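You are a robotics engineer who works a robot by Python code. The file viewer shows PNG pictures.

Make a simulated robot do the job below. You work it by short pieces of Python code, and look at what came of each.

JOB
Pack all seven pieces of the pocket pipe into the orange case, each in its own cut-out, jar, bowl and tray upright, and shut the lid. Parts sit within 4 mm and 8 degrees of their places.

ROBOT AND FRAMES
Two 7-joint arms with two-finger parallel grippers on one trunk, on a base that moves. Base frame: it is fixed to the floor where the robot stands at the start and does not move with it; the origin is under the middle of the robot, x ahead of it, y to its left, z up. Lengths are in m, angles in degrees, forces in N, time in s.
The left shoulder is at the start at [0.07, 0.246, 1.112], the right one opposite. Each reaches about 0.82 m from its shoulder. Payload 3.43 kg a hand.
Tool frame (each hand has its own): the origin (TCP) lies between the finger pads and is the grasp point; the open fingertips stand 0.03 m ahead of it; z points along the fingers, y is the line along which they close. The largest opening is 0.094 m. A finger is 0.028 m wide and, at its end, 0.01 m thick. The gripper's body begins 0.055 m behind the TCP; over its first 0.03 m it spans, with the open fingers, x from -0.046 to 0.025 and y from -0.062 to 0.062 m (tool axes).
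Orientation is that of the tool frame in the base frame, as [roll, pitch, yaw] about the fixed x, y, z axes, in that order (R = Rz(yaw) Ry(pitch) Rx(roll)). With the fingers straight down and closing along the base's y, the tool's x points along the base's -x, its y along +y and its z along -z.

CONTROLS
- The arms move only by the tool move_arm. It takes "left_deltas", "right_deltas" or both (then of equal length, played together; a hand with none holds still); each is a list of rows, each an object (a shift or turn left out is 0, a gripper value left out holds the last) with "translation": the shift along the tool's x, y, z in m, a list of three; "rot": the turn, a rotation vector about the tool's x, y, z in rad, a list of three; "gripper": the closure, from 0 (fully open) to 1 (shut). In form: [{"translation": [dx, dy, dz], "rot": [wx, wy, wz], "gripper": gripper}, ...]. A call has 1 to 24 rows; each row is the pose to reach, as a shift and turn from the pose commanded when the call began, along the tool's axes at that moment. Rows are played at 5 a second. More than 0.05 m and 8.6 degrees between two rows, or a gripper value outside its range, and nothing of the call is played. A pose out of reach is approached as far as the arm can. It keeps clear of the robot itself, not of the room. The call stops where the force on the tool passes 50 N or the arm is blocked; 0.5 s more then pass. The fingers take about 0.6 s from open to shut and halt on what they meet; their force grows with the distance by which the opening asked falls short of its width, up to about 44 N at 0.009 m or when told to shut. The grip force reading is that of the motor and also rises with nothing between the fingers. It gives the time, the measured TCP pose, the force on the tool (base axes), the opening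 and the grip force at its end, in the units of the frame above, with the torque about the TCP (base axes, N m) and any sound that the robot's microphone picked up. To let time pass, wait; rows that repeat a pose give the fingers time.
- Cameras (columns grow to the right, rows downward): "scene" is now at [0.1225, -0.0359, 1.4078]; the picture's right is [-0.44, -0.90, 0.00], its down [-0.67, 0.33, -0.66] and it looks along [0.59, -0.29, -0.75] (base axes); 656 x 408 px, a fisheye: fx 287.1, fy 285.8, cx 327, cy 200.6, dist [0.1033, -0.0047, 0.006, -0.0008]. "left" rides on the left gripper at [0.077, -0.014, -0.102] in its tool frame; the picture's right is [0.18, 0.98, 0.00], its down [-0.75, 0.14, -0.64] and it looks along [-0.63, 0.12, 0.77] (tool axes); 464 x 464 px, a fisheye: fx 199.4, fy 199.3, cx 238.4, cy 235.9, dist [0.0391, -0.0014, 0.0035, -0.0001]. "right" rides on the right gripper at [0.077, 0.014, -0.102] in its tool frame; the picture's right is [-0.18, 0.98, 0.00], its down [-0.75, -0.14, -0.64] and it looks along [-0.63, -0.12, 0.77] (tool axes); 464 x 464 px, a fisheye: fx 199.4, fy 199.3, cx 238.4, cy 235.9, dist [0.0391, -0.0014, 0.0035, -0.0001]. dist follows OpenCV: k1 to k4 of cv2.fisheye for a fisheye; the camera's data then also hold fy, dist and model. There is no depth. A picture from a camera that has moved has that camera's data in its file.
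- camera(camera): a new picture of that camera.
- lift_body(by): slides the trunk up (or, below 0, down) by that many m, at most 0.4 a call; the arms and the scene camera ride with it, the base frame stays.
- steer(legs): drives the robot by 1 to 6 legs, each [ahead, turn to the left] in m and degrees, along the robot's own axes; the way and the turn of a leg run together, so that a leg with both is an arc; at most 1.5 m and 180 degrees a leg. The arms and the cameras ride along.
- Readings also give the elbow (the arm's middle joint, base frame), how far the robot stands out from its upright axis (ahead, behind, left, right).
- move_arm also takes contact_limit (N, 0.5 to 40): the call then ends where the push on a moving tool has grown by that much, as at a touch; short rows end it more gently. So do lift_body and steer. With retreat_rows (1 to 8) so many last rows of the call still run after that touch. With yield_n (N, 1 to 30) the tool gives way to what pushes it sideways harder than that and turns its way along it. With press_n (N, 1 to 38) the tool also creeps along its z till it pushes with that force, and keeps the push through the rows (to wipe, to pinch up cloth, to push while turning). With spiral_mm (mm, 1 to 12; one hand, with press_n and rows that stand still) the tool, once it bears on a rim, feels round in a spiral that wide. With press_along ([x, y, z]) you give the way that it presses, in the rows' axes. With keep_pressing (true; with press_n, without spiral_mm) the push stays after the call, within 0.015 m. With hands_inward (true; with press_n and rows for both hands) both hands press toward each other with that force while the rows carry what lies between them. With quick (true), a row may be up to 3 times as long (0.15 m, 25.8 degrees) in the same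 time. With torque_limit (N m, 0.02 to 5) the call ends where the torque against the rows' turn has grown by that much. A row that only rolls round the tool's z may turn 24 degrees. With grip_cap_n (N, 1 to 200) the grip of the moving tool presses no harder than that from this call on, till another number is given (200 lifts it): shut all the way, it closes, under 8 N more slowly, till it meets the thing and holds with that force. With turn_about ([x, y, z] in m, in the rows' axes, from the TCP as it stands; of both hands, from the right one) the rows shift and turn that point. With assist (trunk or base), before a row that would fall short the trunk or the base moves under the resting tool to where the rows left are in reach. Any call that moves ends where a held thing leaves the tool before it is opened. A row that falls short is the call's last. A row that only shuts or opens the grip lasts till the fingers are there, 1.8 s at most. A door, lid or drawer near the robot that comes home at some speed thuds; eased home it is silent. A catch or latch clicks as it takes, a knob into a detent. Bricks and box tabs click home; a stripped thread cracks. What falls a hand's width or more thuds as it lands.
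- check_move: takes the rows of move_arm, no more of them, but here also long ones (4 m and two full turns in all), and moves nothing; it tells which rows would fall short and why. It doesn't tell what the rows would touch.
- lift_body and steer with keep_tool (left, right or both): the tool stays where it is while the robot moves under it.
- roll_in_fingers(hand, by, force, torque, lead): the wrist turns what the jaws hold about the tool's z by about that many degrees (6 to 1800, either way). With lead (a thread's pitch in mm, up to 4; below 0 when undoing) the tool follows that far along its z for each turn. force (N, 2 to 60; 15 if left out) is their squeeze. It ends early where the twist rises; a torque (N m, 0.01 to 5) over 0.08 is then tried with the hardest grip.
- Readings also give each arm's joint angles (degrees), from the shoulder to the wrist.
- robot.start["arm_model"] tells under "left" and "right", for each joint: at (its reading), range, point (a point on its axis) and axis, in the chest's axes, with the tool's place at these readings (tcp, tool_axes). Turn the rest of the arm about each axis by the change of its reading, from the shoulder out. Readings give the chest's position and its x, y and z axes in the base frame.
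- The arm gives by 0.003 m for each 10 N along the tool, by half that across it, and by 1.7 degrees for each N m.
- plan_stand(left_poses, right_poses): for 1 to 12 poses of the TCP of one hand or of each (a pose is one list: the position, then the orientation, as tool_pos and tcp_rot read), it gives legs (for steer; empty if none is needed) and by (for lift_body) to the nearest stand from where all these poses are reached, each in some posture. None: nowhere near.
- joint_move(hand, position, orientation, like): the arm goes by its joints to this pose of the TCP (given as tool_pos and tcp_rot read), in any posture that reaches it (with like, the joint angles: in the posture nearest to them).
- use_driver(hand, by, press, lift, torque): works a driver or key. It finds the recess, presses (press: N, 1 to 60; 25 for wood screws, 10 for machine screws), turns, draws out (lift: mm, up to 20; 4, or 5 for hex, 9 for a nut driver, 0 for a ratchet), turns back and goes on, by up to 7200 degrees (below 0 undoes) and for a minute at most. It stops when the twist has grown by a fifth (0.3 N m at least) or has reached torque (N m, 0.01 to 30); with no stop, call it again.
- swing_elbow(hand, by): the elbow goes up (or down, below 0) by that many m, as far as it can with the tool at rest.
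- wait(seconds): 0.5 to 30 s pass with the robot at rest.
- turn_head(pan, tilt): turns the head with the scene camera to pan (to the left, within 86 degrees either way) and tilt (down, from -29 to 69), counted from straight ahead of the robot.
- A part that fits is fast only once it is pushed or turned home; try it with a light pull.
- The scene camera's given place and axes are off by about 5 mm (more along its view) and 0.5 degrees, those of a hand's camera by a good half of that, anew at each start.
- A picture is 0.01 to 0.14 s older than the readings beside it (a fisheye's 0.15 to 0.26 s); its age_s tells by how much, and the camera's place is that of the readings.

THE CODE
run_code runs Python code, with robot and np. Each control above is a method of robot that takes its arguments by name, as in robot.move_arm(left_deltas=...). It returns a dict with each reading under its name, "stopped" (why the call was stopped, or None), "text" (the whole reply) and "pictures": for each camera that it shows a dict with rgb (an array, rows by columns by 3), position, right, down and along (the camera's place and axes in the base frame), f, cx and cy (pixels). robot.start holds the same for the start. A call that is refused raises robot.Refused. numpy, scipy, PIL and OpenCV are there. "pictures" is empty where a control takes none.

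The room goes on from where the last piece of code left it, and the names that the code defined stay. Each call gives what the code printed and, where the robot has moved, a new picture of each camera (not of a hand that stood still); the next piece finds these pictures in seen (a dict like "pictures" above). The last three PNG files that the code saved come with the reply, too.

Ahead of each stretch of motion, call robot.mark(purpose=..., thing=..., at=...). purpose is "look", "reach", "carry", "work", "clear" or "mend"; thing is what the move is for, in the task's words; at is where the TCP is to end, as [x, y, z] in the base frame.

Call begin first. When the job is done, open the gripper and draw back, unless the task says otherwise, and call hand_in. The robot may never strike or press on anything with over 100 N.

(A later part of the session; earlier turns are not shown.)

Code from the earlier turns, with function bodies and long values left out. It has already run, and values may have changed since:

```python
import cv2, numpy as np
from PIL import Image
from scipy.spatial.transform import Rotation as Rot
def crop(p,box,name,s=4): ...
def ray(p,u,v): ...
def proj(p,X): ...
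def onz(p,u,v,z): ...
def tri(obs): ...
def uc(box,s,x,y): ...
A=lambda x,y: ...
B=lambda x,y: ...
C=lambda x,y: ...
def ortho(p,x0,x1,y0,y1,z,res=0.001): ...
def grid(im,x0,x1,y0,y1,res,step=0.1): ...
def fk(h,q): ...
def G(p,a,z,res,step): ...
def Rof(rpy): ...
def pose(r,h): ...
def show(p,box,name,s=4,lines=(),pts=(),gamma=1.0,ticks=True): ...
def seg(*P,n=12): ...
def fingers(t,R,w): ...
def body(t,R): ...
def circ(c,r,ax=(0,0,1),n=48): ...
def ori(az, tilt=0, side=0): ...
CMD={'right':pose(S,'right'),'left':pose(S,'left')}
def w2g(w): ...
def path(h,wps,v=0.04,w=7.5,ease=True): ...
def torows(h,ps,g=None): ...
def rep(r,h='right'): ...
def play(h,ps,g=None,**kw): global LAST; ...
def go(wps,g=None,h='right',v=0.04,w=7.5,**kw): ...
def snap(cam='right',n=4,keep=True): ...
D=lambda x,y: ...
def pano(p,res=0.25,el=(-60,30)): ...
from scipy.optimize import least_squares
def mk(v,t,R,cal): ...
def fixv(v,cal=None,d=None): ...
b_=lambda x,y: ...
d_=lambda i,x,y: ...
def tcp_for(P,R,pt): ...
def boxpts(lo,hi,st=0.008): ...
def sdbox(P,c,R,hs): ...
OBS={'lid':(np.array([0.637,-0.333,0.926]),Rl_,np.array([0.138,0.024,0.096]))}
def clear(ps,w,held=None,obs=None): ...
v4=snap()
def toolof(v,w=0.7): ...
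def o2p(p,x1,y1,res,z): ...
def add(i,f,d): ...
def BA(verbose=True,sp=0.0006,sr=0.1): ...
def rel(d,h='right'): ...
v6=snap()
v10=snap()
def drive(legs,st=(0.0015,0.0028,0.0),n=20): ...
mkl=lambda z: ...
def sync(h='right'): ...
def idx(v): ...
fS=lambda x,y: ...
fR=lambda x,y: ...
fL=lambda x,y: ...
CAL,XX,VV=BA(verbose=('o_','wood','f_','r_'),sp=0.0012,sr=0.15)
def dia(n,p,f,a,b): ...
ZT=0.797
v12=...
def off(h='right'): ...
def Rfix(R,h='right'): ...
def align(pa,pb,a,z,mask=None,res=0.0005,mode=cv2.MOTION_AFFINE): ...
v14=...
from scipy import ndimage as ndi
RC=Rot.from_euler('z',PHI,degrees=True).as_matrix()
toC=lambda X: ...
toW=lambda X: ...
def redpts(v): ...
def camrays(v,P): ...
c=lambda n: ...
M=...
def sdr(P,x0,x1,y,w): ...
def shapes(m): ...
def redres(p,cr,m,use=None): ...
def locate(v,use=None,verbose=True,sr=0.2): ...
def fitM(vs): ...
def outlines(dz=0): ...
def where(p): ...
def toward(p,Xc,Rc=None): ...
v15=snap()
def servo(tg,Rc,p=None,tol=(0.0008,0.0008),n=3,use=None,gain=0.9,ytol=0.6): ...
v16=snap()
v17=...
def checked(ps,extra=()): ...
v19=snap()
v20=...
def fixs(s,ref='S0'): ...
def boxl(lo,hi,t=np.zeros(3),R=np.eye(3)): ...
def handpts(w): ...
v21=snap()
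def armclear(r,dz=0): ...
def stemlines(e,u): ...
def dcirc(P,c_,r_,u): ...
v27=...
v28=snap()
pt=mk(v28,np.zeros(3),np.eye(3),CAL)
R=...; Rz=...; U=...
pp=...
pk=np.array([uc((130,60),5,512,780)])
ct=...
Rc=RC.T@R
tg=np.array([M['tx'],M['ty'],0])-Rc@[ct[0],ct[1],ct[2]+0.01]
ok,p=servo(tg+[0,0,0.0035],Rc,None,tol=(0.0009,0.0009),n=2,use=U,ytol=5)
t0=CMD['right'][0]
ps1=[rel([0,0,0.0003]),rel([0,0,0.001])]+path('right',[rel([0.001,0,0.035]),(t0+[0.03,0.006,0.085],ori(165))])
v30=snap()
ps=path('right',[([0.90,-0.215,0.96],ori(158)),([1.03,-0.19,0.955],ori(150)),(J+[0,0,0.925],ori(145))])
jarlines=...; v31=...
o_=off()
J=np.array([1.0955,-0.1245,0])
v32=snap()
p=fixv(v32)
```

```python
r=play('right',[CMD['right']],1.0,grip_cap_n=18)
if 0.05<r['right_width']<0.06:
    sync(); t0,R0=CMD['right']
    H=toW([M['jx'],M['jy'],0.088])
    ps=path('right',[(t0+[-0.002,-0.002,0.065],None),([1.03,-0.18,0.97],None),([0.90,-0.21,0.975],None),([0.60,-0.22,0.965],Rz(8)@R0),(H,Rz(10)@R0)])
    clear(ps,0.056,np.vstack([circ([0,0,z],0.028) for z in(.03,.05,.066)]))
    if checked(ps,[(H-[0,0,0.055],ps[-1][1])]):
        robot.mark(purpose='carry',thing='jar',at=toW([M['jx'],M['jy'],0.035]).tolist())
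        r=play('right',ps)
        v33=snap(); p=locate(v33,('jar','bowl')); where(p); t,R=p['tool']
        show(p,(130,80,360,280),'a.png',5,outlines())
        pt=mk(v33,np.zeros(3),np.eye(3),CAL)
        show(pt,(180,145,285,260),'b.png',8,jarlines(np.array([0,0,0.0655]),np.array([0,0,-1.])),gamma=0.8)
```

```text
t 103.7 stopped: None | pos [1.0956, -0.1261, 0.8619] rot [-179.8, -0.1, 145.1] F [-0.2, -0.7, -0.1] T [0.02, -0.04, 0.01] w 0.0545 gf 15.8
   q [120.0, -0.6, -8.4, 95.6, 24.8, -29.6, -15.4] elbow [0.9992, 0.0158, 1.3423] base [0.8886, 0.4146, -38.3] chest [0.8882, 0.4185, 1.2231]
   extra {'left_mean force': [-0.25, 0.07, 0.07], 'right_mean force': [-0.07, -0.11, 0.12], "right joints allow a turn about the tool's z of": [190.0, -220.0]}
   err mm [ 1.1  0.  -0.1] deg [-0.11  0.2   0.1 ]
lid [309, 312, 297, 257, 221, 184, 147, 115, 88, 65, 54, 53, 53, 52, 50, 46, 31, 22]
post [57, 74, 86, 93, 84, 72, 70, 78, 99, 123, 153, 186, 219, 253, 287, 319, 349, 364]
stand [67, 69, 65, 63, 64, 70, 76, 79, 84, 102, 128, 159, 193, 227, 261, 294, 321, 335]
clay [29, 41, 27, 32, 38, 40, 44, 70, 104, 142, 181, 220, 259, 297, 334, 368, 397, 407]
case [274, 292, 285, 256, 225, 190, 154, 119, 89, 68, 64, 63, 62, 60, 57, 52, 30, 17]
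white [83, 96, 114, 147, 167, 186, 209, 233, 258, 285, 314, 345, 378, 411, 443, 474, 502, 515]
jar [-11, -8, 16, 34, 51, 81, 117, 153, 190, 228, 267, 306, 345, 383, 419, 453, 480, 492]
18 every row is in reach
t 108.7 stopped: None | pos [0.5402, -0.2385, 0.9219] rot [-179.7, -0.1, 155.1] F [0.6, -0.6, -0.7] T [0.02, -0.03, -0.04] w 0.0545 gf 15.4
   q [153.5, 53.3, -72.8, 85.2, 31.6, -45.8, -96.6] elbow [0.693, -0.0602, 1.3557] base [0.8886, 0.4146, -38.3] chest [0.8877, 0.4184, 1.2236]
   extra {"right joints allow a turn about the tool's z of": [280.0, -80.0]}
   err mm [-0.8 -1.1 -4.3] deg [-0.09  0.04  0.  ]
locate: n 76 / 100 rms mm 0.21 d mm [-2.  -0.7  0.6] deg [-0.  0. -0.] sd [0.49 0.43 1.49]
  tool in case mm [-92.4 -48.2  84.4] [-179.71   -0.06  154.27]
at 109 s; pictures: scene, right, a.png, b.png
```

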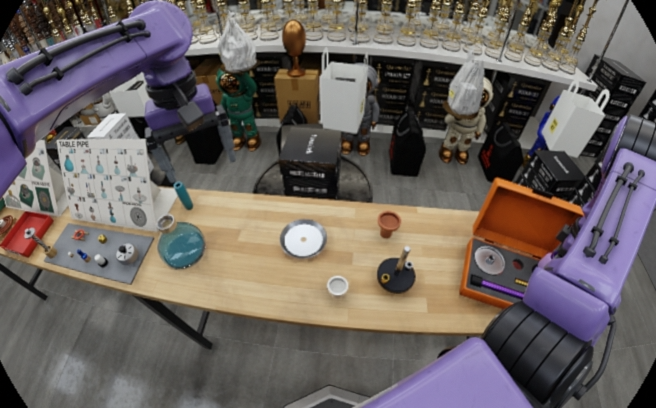

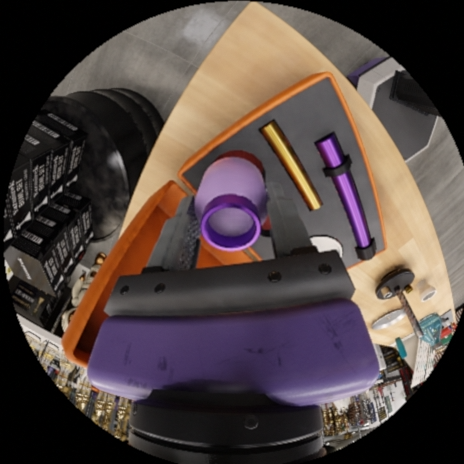

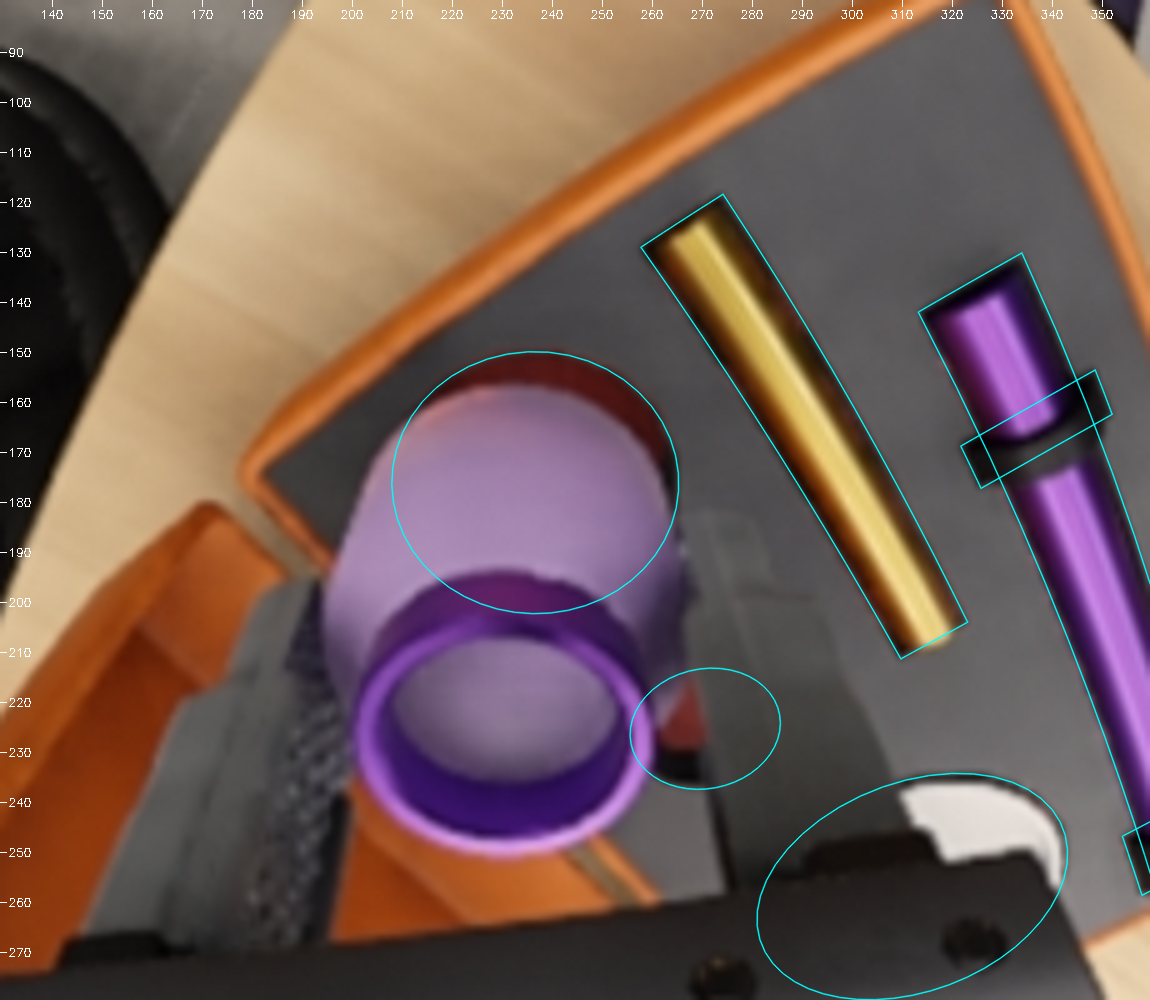

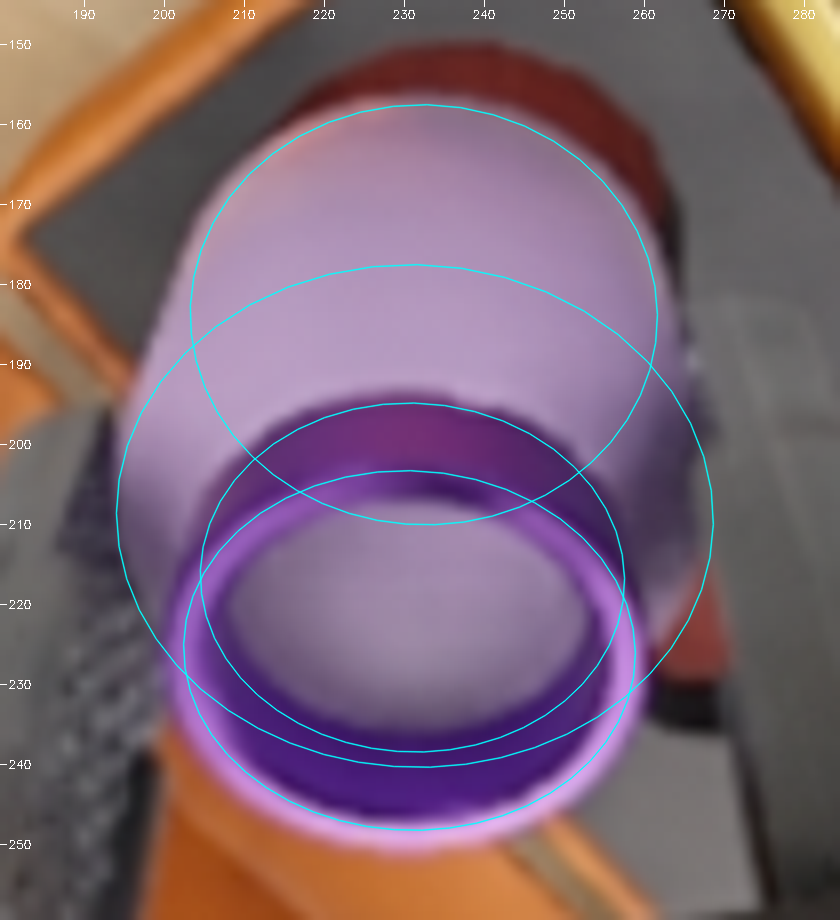

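```python
def rimpts(v):
    im=v['rgb'].astype(float); R_,G_,B_=im[...,0],im[...,1],im[...,2]
    q=ndi.gaussian_filter(R_-B_,0.6)
    core=(q>55)&((G_-B_)>0.22*q)&((G_-B_)<0.62*q)
    grey=ndi.binary_erosion((np.abs(R_-B_)<16)&(np.abs(G_-B_)<12)&(G_>35)&(G_<165),iterations=2)
    ref=ndi.maximum_filter(q,5); f=q-0.5*ref; ok=ndi.binary_dilation(core,iterations=2)&ndi.binary_dilation(grey,iterations=6)&(ref>55)
    P=[]
    for dy,dx in((0,1),(1,0)):
        a_=f[:f.shape[0]-dy,:f.shape[1]-dx]; b_=f[dy:,dx:]; m=(a_*b_<0)&ok[dy:,dx:]
        y,x=np.nonzero(m); t=a_[m]/(a_[m]-b_[m]); P.append(np.c_[x+dx*t,y+dy*t])
    P=np.vstack(P); return P[np.hypot(P[:,0]-v['cx'],P[:,1]-v['cy'])<226]
def rimres(p,cr,m):
    d=(cr@np.array([p['right'],p['down'],p['along']]))@RC; o=toC(p['position']); d=d/np.maximum(-d[:,2:3],1e-3)
    top=o+d*o[2]; f=lambda P:sdr(P@Rz(m[5]*1e3),*m[:4])
    return np.maximum(f(top),f(top-d*m[4]))
RIM=np.array([-0.1305,0.134,-0.004,0.0875,0.002,0.0])
ref_=[locate(v,u,False) for v,u in((v4,None),(v6,None),(v10,None),(v14,None),(v16,None),(v17,('stem','jar','bowl','tray')),(v20,('stem','jar','bowl','tray')),(v21,('stem','jar','bowl','tray')))]
crs=[camrays(p_,rimpts(p_)) for p_ in ref_]
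for th in (0.005,0.002,0.001):
    ks=[np.abs(rimres(p_,c_,RIM))<th for p_,c_ in zip(ref_,crs)]
    o=least_squares(lambda m:np.concatenate([rimres(p_,c_[k],m) for p_,c_,k in zip(ref_,crs,ks)])*1e3,RIM,x_scale=0.001,loss='soft_l1',f_scale=0.3); RIM=o.x
print(RIM*1e3,[(int(k.sum()),round(float(np.std(rimres(p_,c_[k],RIM))*1e3),2)) for p_,c_,k in zip(ref_,crs,ks)])
def locate(v,use=None,verbose=True,sr=0.2):
    cr=camrays(v,redpts(v)); c2=camrays(v,rimpts(v)); t,R=toolof(v); d=np.zeros(6); sg=np.r_[[0.003]*3,[np.radians(sr)]*3]
    V=lambda d:mk(v,t+d[:3],Rot.from_rotvec(d[3:]).as_matrix()@R,CAL)
    E=lambda d:np.r_[redres(V(d),cr,M,use) if use!=() else [],rimres(V(d),c2,RIM)]
    for th,fs in((0.008,1.0),(0.003,0.4),(0.0012,0.25)):
        k=np.abs(E(d))<th
        def f(d):
            e=E(d)[k]/0.0012
            return np.r_[np.sign(e)*fs*np.sqrt(np.log1p((e/fs)**2)),d/sg]
        o=least_squares(f,d,x_scale=0.001); d=o.x
    if verbose: print('locate: n',k.sum(),'/',len(k),'rms mm %.2f'%(np.std(E(d)[k])*1e3),'d mm',np.round(d[:3]*1e3,1),'deg',np.round(np.degrees(d[3:]),2),'sd',np.round(np.sqrt(np.diag(np.linalg.inv(o.jac.T@o.jac)))[:3]*1e3,2))
    return V(d)
U=('jar','bowl'); p=locate(v33,U); where(p); where(locate(v33,()))
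where(locate(v15,()))
```

```text
[-127.6449  132.7278   -3.2792   85.2686    0.       -0.0085] [(512, 0.16), (535, 0.18), (501, 0.38), (559, 0.28), (612, 0.19), (518, 0.24), (589, 0.15), (618, 0.16)]
locate: n 638 / 1769 rms mm 0.20 d mm [-2.1 -0.7  0.4] deg [-0.05 -0.24  0.09] sd [0.13 0.34 0.27]
  tool in case mm [-92.5 -48.2  84.2] [-179.78    0.18  154.37]
locate: n 562 / 1669 rms mm 0.19 d mm [-2.1 -0.7  0.5] deg [-0.04 -0.23  0.1 ] sd [0.15 0.39 0.29]
  tool in case mm [-92.4 -48.2  84.3] [-179.78    0.16  154.38]
locate: n 583 / 1372 rms mm 0.11 d mm [-1.5  0.2 -1.1] deg [-0.   -0.18  0.07] sd [0.1  0.28 0.18]
  tool in case mm [-66.3   7.3  34.8] [-179.87    0.23 -179.28]
at 109 s; pictures: none, as the robot has not moved
```

```python
Rc=RC.T@p['tool'][1]; tg=np.array([M['jx'],M['jy'],0])-Rc@[0.0011,-0.0005,0.0645]; print(tg)
r=go([toward(p,tg+[0,0,0.011]),toward(p,tg+[0,0,0.0035])],v=0.009)
ok,p=servo(tg+[0,0,0.0025],Rc,None,tol=(0.0009,0.0009),n=2,use=U,ytol=5)
show(p,(170,130,300,260),'a.png',6,outlines(),gamma=0.7)
if ok:
    r=go([rel([0,0,0.0315-toC(p['tool'][0])[2]])],v=0.004,contact_limit=3.5)
    p=locate(snap(),()); X=where(p)
    show(p,(170,130,300,260),'b.png',6,outlines(),gamma=0.7)
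```

```text
[-0.0886 -0.0457  0.0645]
t 110.5 stopped: None | pos [0.5437, -0.237, 0.9066] rot [-179.7, -0.1, 155.1] F [-0.2, -0.7, -1.4] T [0.0, -0.02, 0.02] w 0.0545 gf 15.5
   q [152.4, 54.9, -71.1, 85.4, 30.7, -43.4, -97.0] elbow [0.6904, -0.0594, 1.3436] base [0.8886, 0.4146, -38.3] chest [0.8877, 0.4185, 1.2236]
   extra {"right joints allow a turn about the tool's z of": [280.0, -90.0]}
   err mm [-1.1 -2.2 -3.4] deg [-0.09  0.04  0.  ]
locate: n 602 / 1785 rms mm 0.20 d mm [-2.1 -0.7 -0.9] deg [-0.02 -0.27  0.1 ] sd [0.13 0.34 0.26]
  tool in case mm [-89.  -46.   67.1] [-179.77    0.18  154.36]
t 112.8 stopped: None | pos [0.5436, -0.2352, 0.8728] rot [-179.6, 0.0, 155.1] F [0.1, -0.1, 1.8] T [0.02, -0.03, 0.0] w 0.0545 gf 15.7
   q [149.7, 60.0, -67.3, 82.4, 28.6, -40.3, -97.0] elbow [0.6842, -0.07, 1.32] base [0.8886, 0.4146, -38.3] chest [0.8879, 0.4188, 1.2237]
   extra {"right joints allow a turn about the tool's z of": [290.0, -90.0]}
   err mm [-1.2 -0.4 -1.6] deg [-0.22 -0.01  0.  ]
locate: n 650 / 1587 rms mm 0.22 d mm [-1.1 -1.2 -1.5] deg [-0.04 -0.29  0.07] sd [0.1  0.27 0.22]
  tool in case mm [-88.2 -45.2  33.1] [-179.72    0.28  154.37]
at 113 s; pictures: scene, right, a.png, b.png
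```

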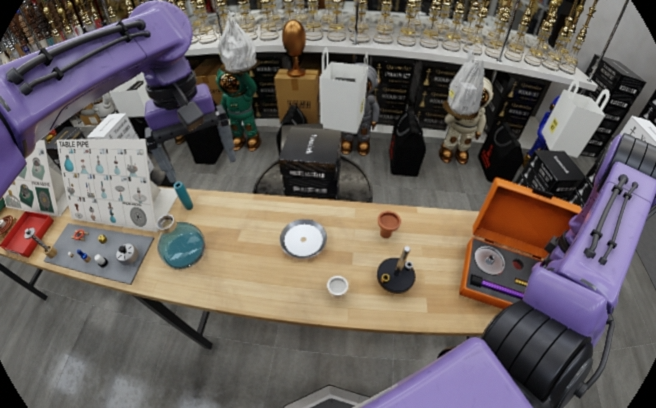

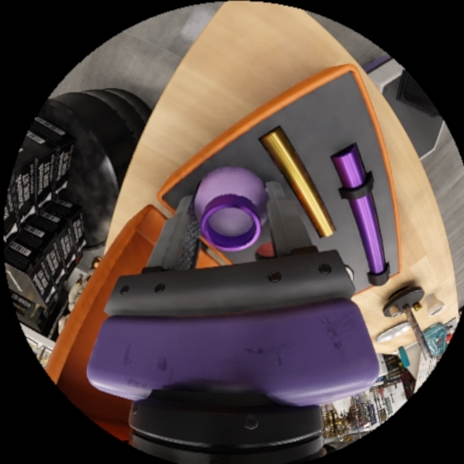

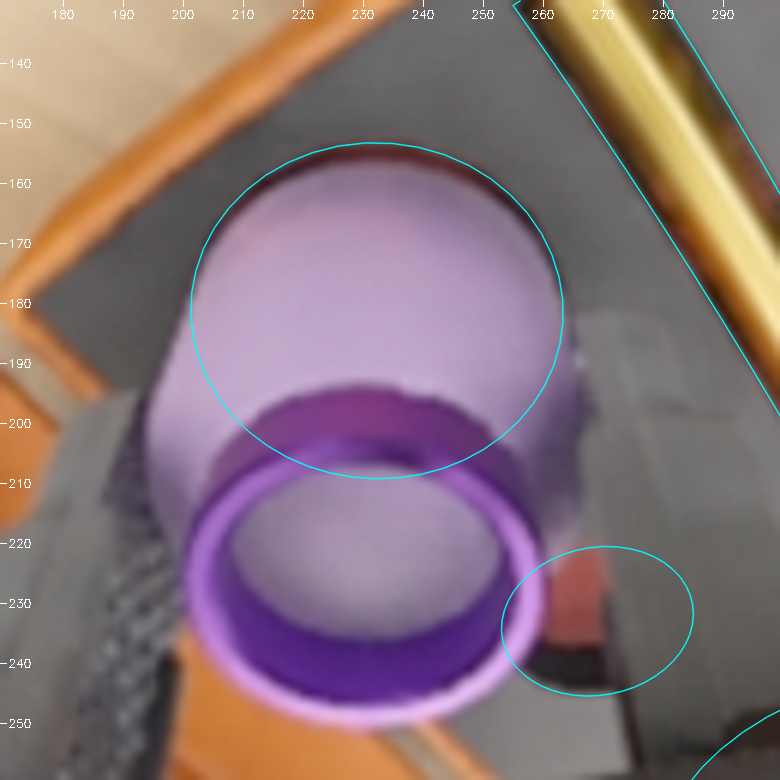

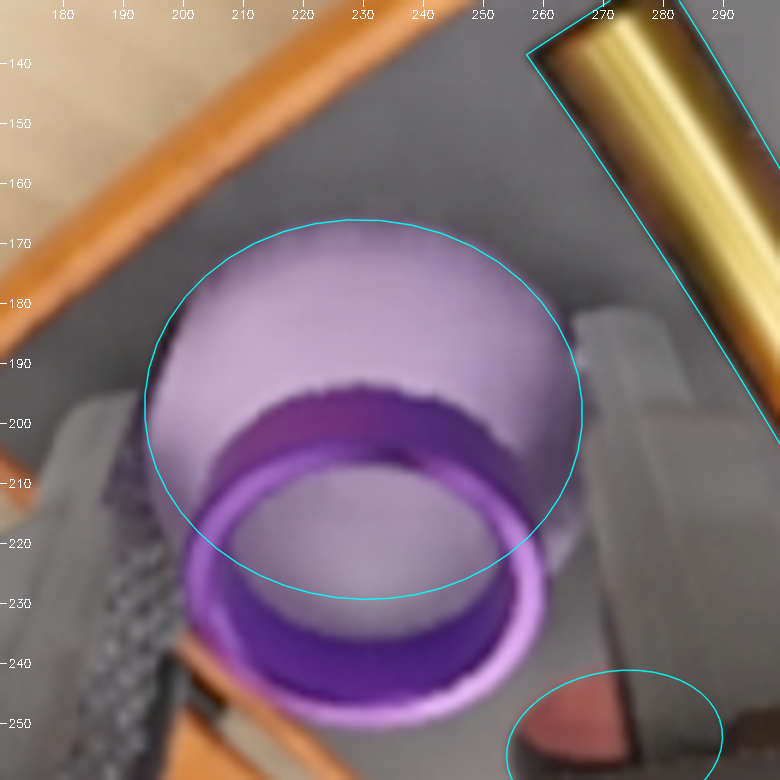

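```python
def bowllines(b,u=np.array([0,0,1.])): return [circ(b+u*z,r_,u) for z,r_ in((0.0,0.017),(0.02,0.017),(0.034,0.026),(0.047,0.026))]
W0=np.array([1.074,0.0215,ZT]); ims=[]
for v in (v12,v28,v32,v20,v27,v31):
    q=fixv(v); c_=proj(q,W0+[0,0,0.025]).astype(int); hw=int(200*0.045/np.linalg.norm(q['position']-W0))+6
    im=show(q,(c_[0]-hw,c_[1]-hw,c_[0]+hw,c_[1]+hw),None,8,bowllines(W0),ticks=False); ims.append(cv2.resize(im,(470,470),interpolation=cv2.INTER_AREA))
Image.fromarray(np.vstack([np.hstack(ims[:3]),np.hstack(ims[3:])])).save('a.png')
```

```text
at 113 s; pictures: a.png
```

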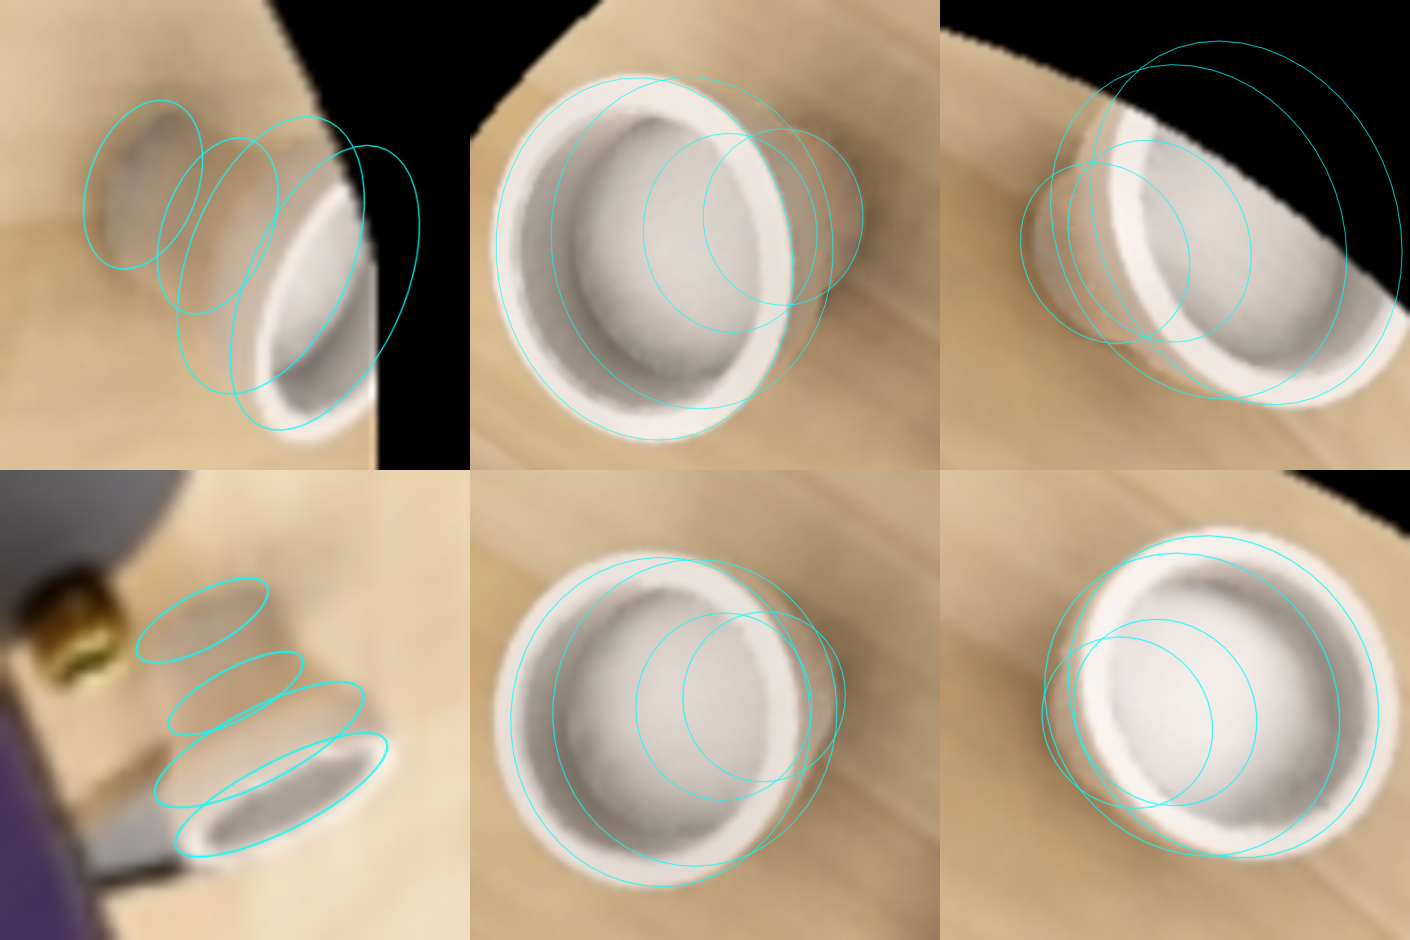

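```python
del OBS['jar']; OBS['jarin']=(toW([M['jx'],M['jy'],0.018]),np.eye(3),np.array([0.024,0.024,0.019]))
t0=CMD['right'][0]
ps1=[rel([0,0,0.0005]),rel([0,0,0.001])]+path('right',[rel([0,0.001,0.045]),(t0+[0.03,0.015,0.095],None)])
robot.mark(purpose='clear',thing='jar',at=ps1[-1][0].tolist())
r=play('right',ps1,w2g(0.072))
v34=snap(); p=locate(v34,('bowl',)); 
show(p,(170,100,300,220),'b.png',7,[toW(circ([M['jx'],M['jy'],0.037],0.02))]+outlines()[4:5])
sync(); W0=np.array([1.074,0.023,0.0])
ps=path('right',[([0.78,-0.15,1.015],ori(152)),([0.95,-0.07,1.025],ori(150)),([1.05,0.005,0.985],ori(148)),(W0+[0,0,0.915],ori(148))]); clear(ps+[(W0+[0,0,0.861],ori(148))],0.072)
if checked(ps,[(W0+[0,0,0.861],ori(148))]):
    robot.mark(purpose='reach',thing='bowl',at=[W0[0],W0[1],0.861])
    r=play('right',ps)
    v35=snap(); p=fixv(v35); a=(1.024,1.124,-0.027,0.073)
    Image.fromarray(np.hstack([grid(ortho(p,*a,z,0.00016),*a,0.00016,0.01) for z in (0.797,0.846)])).save('a.png')
```

```text
t 114.8 stopped: None | pos [0.5751, -0.2214, 0.9682] rot [-179.9, 0.2, 155.2] F [0.4, -0.4, -0.5] T [-0.01, 0.0, 0.02] w 0.0717 gf 0.0
   q [157.1, 42.1, -74.2, 96.7, 31.4, -45.3, -95.3] elbow [0.7258, -0.039, 1.4] base [0.8886, 0.4146, -38.3] chest [0.8877, 0.4186, 1.2236]
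   extra {"right joints allow a turn about the tool's z of": [280.0, -90.0]}
   err mm [ 0.3 -1.6 -1.2] deg [-0.04 -0.31  0.1 ]
locate: n 776 / 1946 rms mm 0.22 d mm [-2.8 -0.6 -0.7] deg [-0.15  0.03 -0.02] sd [0.25 0.46 0.18]
lid [47, 60, 73, 87, 101, 115, 132, 157, 187, 218, 251, 286, 324, 355, 373, 382, 383, 377]
post [316, 281, 244, 207, 171, 135, 100, 66, 41, 37, 40, 34, 34, 60, 77, 93, 92, 91]
stand [288, 257, 229, 203, 181, 162, 149, 144, 145, 147, 147, 144, 133, 117, 99, 72, 59, 40]
clay [365, 332, 302, 272, 245, 221, 201, 185, 170, 156, 150, 151, 158, 164, 165, 160, 157, 153]
case [100, 111, 121, 129, 136, 141, 144, 152, 167, 186, 208, 230, 252, 272, 283, 286, 285, 279]
white [465, 431, 397, 364, 332, 299, 268, 237, 209, 185, 166, 150, 135, 119, 98, 61, 40, 0]
jarin [68, 85, 111, 141, 172, 205, 239, 274, 310, 346, 381, 416, 452, 480, 497, 507, 510, 503]
17 every row is in reach
t 119.2 stopped: None | pos [1.0727, 0.0237, 0.9128] rot [-179.9, 0.2, 148.1] F [0.1, -0.3, -0.7] T [0.02, 0.0, 0.0] w 0.0717 gf 0.0
   q [139.8, -14.1, 4.0, 124.9, 35.9, -18.0, -20.0] elbow [0.9962, 0.1108, 1.4179] base [0.8886, 0.4146, -38.3] chest [0.8882, 0.4187, 1.2237]
   extra {"right joints allow a turn about the tool's z of": [10.0, -250.0]}
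   err mm [-1.3  0.7 -2.2] deg [-0.19 -0.12  0.1 ]
at 119 s; pictures: scene, right, b.png, a.png
```

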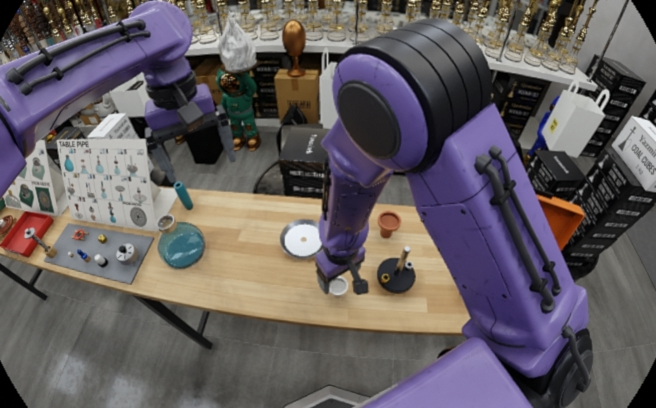

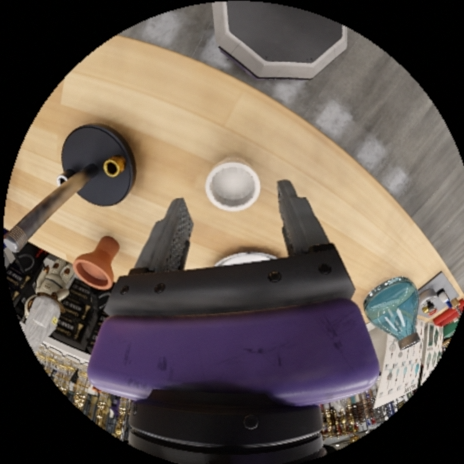

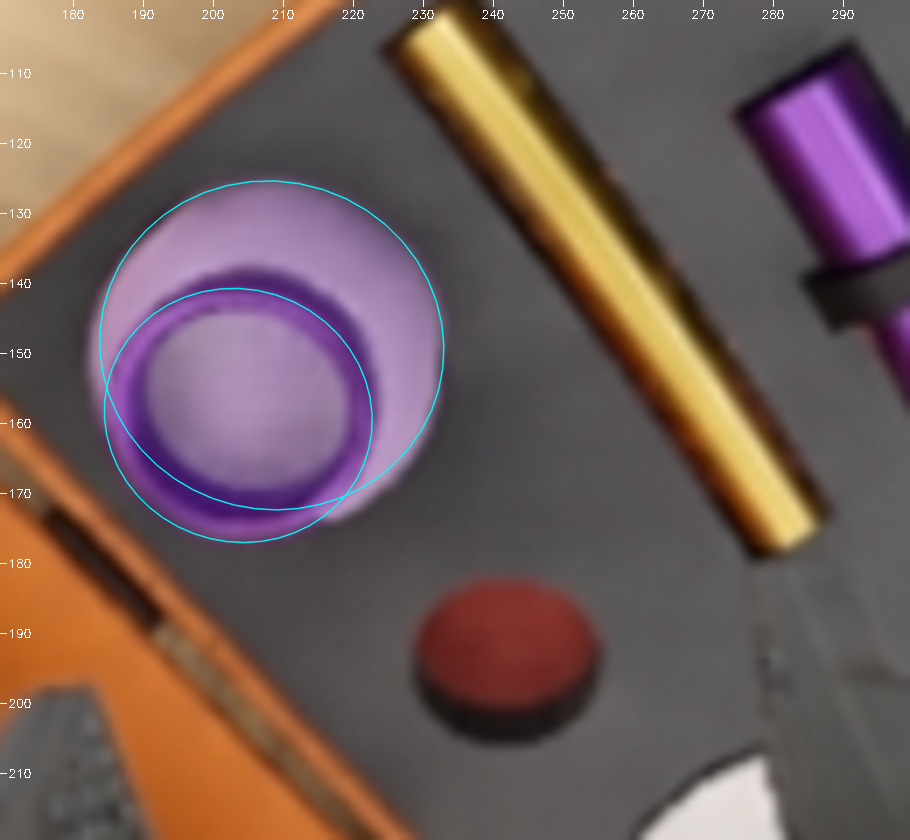

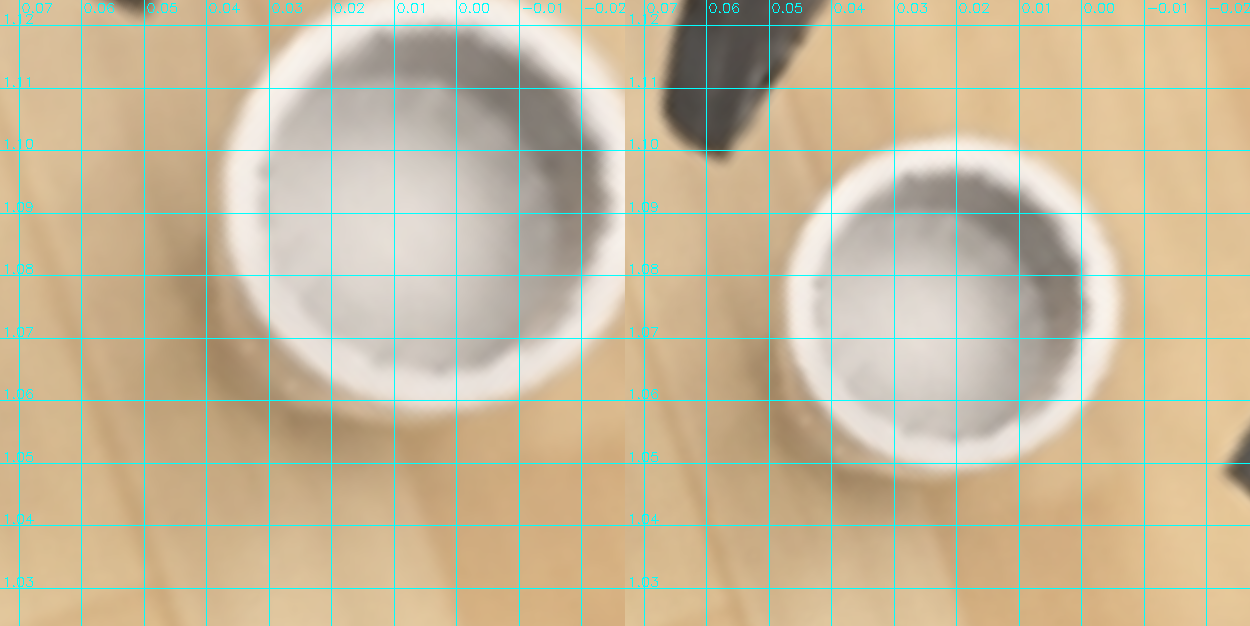

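```python
o_=off(); W0=np.array([1.0746,0.0213,0])
r=go([(W0+[0,0,0.885]+o_,None),(W0+[0,0,0.8615]+o_,None)],v=0.018)
v36=snap(); p=fixv(v36)
print(align(fixv(v35),p,(0.92,1.22,-0.12,0.12),0.797),toolof(v36)[0])
def bowllines(b,u=np.array([0,0,1.])): return [circ(b+u*z,r_,u) for z,r_ in((0.0,0.017),(0.049,0.0265))]
pt=mk(v36,np.zeros(3),np.eye(3),CAL)
show(pt,(180,155,285,260),'a.png',8,bowllines(np.array([0,0,0.0645]),np.array([0,0,-1.])),gamma=1.2)
```

```text
t 120.5 stopped: None | pos [1.0749, 0.0211, 0.8608] rot [-179.9, 0.1, 148.1] F [0.5, -0.4, 0.3] T [0.03, -0.01, -0.03] w 0.0717 gf 0.0
   q [128.7, -12.3, 3.2, 119.3, 34.0, -11.3, -22.8] elbow [1.0189, 0.0823, 1.3742] base [0.8886, 0.4146, -38.3] chest [0.8881, 0.4188, 1.2237]
   extra {"right joints allow a turn about the tool's z of": [50.0, -250.0]}
   err mm [-1.   0.5 -2.9] deg [-0.14 -0.03  0.1 ]
(array([ 2.1698,  0.1427, -0.0583,  1.2028]), np.float32(-0.95361084)) [1.0754 0.0209 0.8606]
at 120 s; pictures: scene, right, a.png
```

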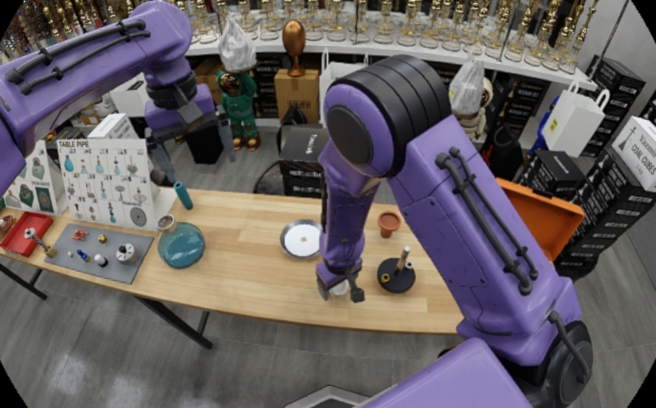

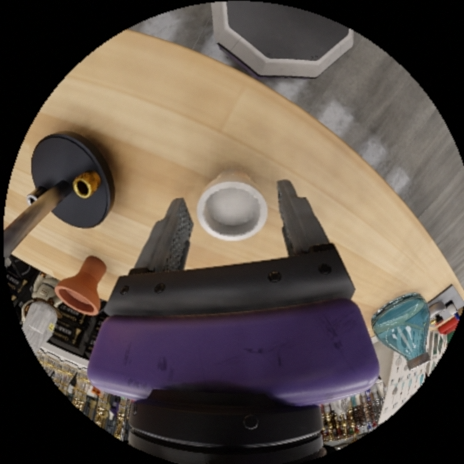

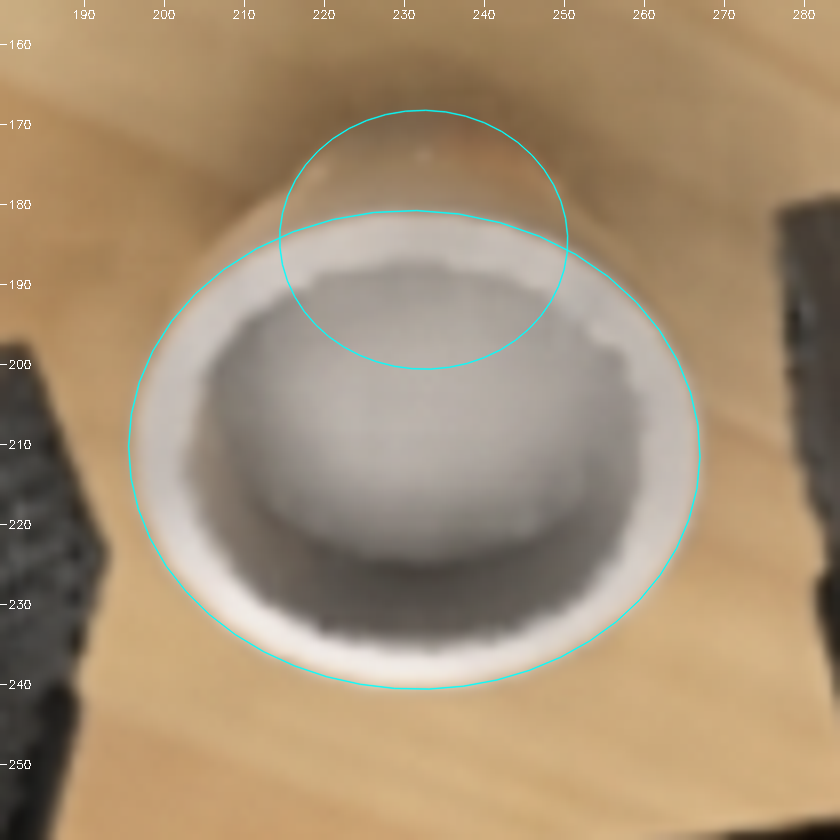

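```python
r=play('right',[CMD['right']],1.0,grip_cap_n=15)
if 0.047<r['right_width']<0.057:
    del OBS['white']
    sync(); t0,R0=CMD['right']
    H=toW([M['bx']+0.002,M['by']+0.001,0.09])
    ps=path('right',[(t0+[-0.001,-0.006,0.06],None),([1.055,-0.09,0.96],None),([1.0,-0.18,0.97],None),([0.89,-0.21,0.97],None),([0.66,-0.226,0.96],Rz(9)@R0),(H,Rz(11)@R0)])
    clear(ps+[(H-[0,0,0.044],ps[-1][1])],0.062,np.vstack([circ([0,0,z],r_) for z,r_ in((.03,.027),(.05,.018),(.066,.017))]))
    if checked(ps,[(H-[0,0,0.044],ps[-1][1])]):
        robot.mark(purpose='carry',thing='bowl',at=toW([M['bx'],M['by'],0.046]).tolist())
        r=play('right',ps)
        U=('bowl',)
        v37=snap(); p=locate(v37,U); where(p); t,R=p['tool']
        show(p,(130,80,360,280),'a.png',5,outlines())
        pt=mk(v37,np.zeros(3),np.eye(3),CAL)
        show(pt,(180,145,285,260),'b.png',8,bowllines(np.array([0,0,0.0645]),np.array([0,0,-1.])),gamma=0.9)
```

```text
t 122.3 stopped: None | pos [1.0749, 0.0213, 0.8609] rot [180.0, 0.1, 148.1] F [-0.7, 1.0, 1.5] T [0.03, 0.03, -0.01] w 0.0497 gf 12.6
   q [128.7, -12.3, 3.2, 119.3, 34.0, -11.4, -22.7] elbow [1.0189, 0.0823, 1.3742] base [0.8886, 0.4146, -38.3] chest [0.8883, 0.4184, 1.2235]
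   extra {'left_mean force': [0.11, -0.02, -0.2], 'right_mean force': [-0.19, 0.14, 0.06], "right joints allow a turn about the tool's z of": [50.0, -250.0]}
   err mm [-1.   0.7 -2.8] deg [-0.05 -0.08  0.1 ]
lid [382, 383, 367, 334, 301, 266, 228, 194, 156, 119, 87, 62, 46, 44, 42, 38, 26, 17, 7]
post [90, 88, 80, 71, 71, 65, 70, 65, 61, 71, 93, 118, 150, 184, 218, 251, 280, 295, 294]
stand [50, 63, 64, 63, 62, 57, 60, 68, 75, 81, 88, 106, 132, 161, 192, 224, 250, 263, 255]
clay [155, 156, 138, 102, 75, 45, 36, 37, 41, 71, 107, 146, 183, 222, 260, 295, 325, 335, 323]
case [284, 288, 283, 273, 265, 251, 230, 205, 170, 132, 98, 70, 59, 57, 54, 51, 33, 19, -21]
jarin [505, 508, 500, 483, 465, 441, 413, 385, 350, 312, 274, 235, 195, 157, 121, 84, 50, 34, 25]
18 every row is in reach
t 126.6 stopped: None | pos [0.6177, -0.239, 0.9301] rot [-179.9, -0.2, 159.1] F [0.6, 0.3, -1.0] T [0.01, 0.0, 0.0] w 0.0499 gf 12.3
   q [156.7, 46.9, -64.7, 95.4, 17.5, -38.9, -86.6] elbow [0.712, -0.0506, 1.3797] base [0.8886, 0.4146, -38.3] chest [0.8887, 0.4183, 1.2236]
   extra {"right joints allow a turn about the tool's z of": [280.0, -100.0]}
   err mm [ 0.1 -0.1  1.9] deg [0.01 0.32 0.  ]
locate: n 838 / 1862 rms mm 0.18 d mm [-2.3 -1.3 -2.1] deg [-0.03 -0.38 -0.05] sd [0.19 0.34 0.19]
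  tool in case mm [-15.1 -49.8  89.7] [-179.96    0.21  158.2 ]
at 127 s; pictures: scene, right, a.png, b.png
```

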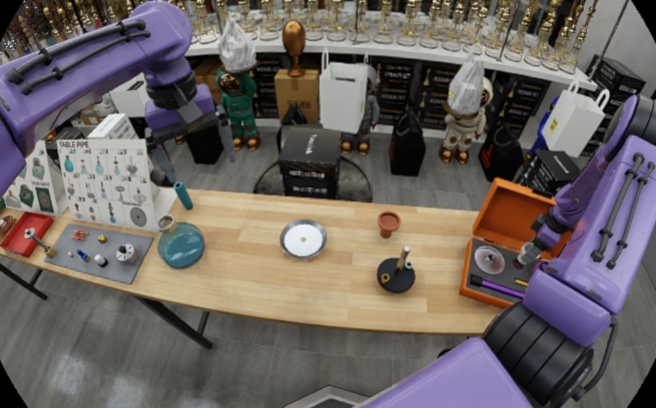

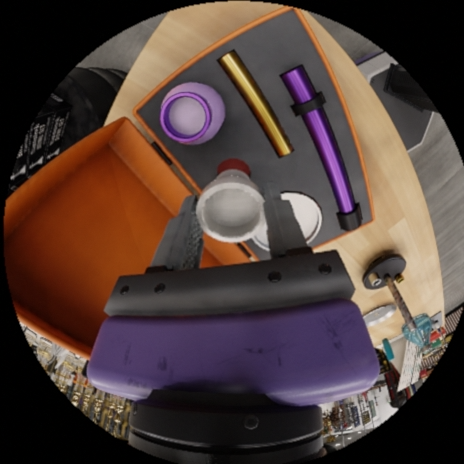

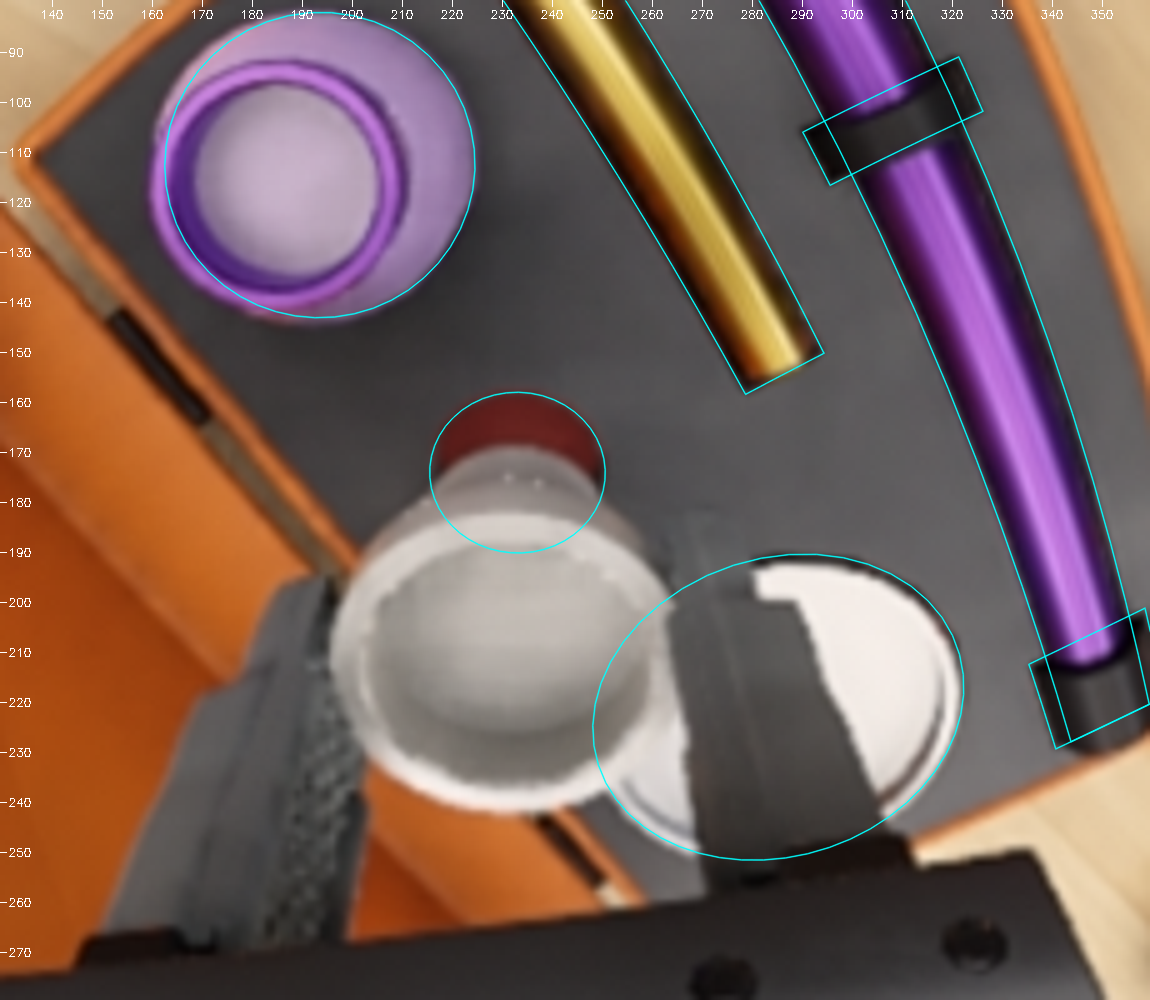

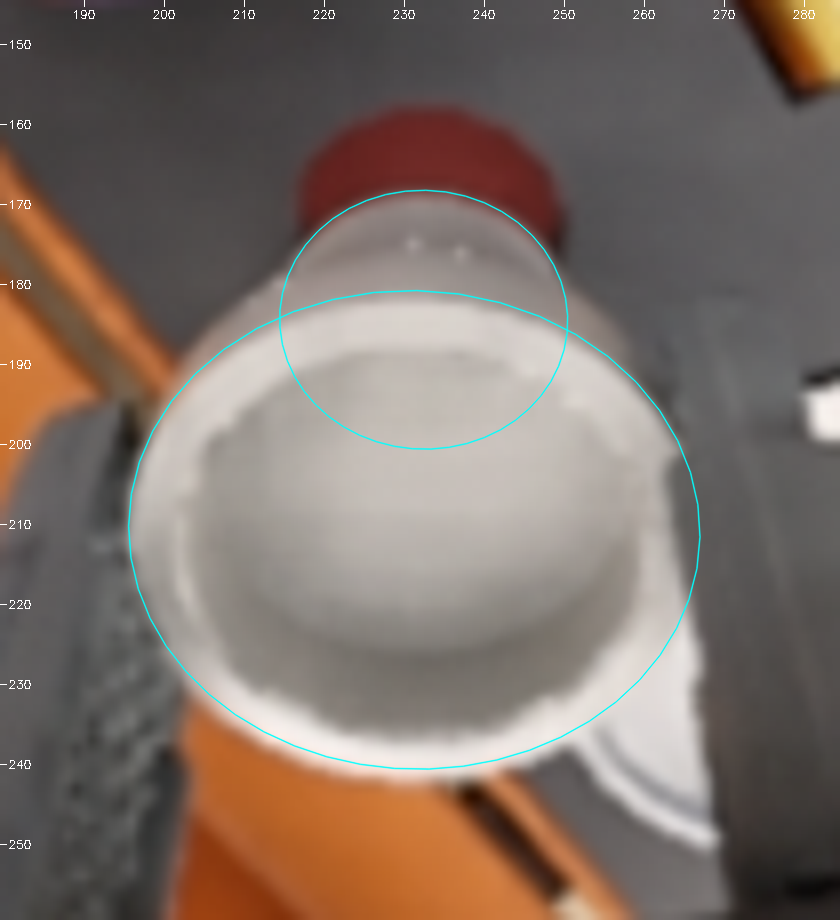

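```python
Rc=RC.T@p['tool'][1]; tg=np.array([M['bx'],M['by'],0])-Rc@[0.0,0.0,0.0635]; print(tg)
r=go([toward(p,tg+[0,0,0.012]),toward(p,tg+[0,0,0.0035])],v=0.011)
ok,p=servo(tg+[0,0,0.0025],Rc,None,tol=(0.001,0.001),n=2,use=U,ytol=5)
show(p,(170,130,300,260),'a.png',6,outlines(),gamma=0.7)
if ok:
    r=go([rel([0,0,0.0425-toC(p['tool'][0])[2]])],v=0.004,contact_limit=3)
    p=locate(snap(),()); X=where(p)
    show(p,(170,130,300,260),'b.png',6,outlines(),gamma=0.7)
```

```text
[-0.0153 -0.0496  0.0635]
t 127.9 stopped: None | pos [0.6175, -0.2376, 0.9068] rot [-179.9, -0.2, 159.1] F [1.3, -0.4, -0.8] T [0.0, 0.05, -0.05] w 0.0499 gf 12.6
   q [154.6, 50.1, -62.8, 94.0, 16.3, -36.4, -87.0] elbow [0.7041, -0.0574, 1.3682] base [0.8886, 0.4146, -38.3] chest [0.8881, 0.418, 1.2236]
   extra {"right joints allow a turn about the tool's z of": [290.0, -100.0]}
   err mm [0.1 1.1 1.3] deg [0.01 0.32 0.  ]
locate: n 745 / 1739 rms mm 0.16 d mm [-2.2 -2.  -0.6] deg [-0.01 -0.26 -0.01] sd [0.17 0.3  0.19]
  tool in case mm [-15.3 -49.4  67.7] [-179.95    0.07  158.24]
t 129.3 stopped: stopped in row 5 (right hand): the force on the tool changed by as much as was asked; the commanded pose now lies on the row's line, as far along as the tool got | pos [0.6174, -0.238, 0.9011] rot [-179.7, 0.1, 158.9] F [-0.8, -0.9, -1.9] T [0.0, 0.0, 0.04] w 0.0499 gf 12.8
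   q [154.1, 51.1, -62.4, 93.6, 15.9, -35.7, -87.2] elbow [0.7034, -0.0592, 1.3621] base [0.8886, 0.4146, -38.3] chest [0.8882, 0.4182, 1.2236]
   extra {"right joints allow a turn about the tool's z of": [290.0, -100.0], 'stopped in row 5 (right hand)': "the force on the tool changed by as much as was asked; the commanded pose now lies on the row's line, as far along as the tool got"}
   err mm [0. 0. 0.] deg [0. 0. 0.]
locate: n 744 / 1614 rms mm 0.15 d mm [-2.  -0.7 -2. ] deg [ 0.02 -0.14  0.13] sd [0.15 0.28 0.18]
  tool in case mm [-15.7 -48.9  60.4] [-179.76    0.21  158.19]
at 129 s; pictures: scene, right, a.png, b.png
```

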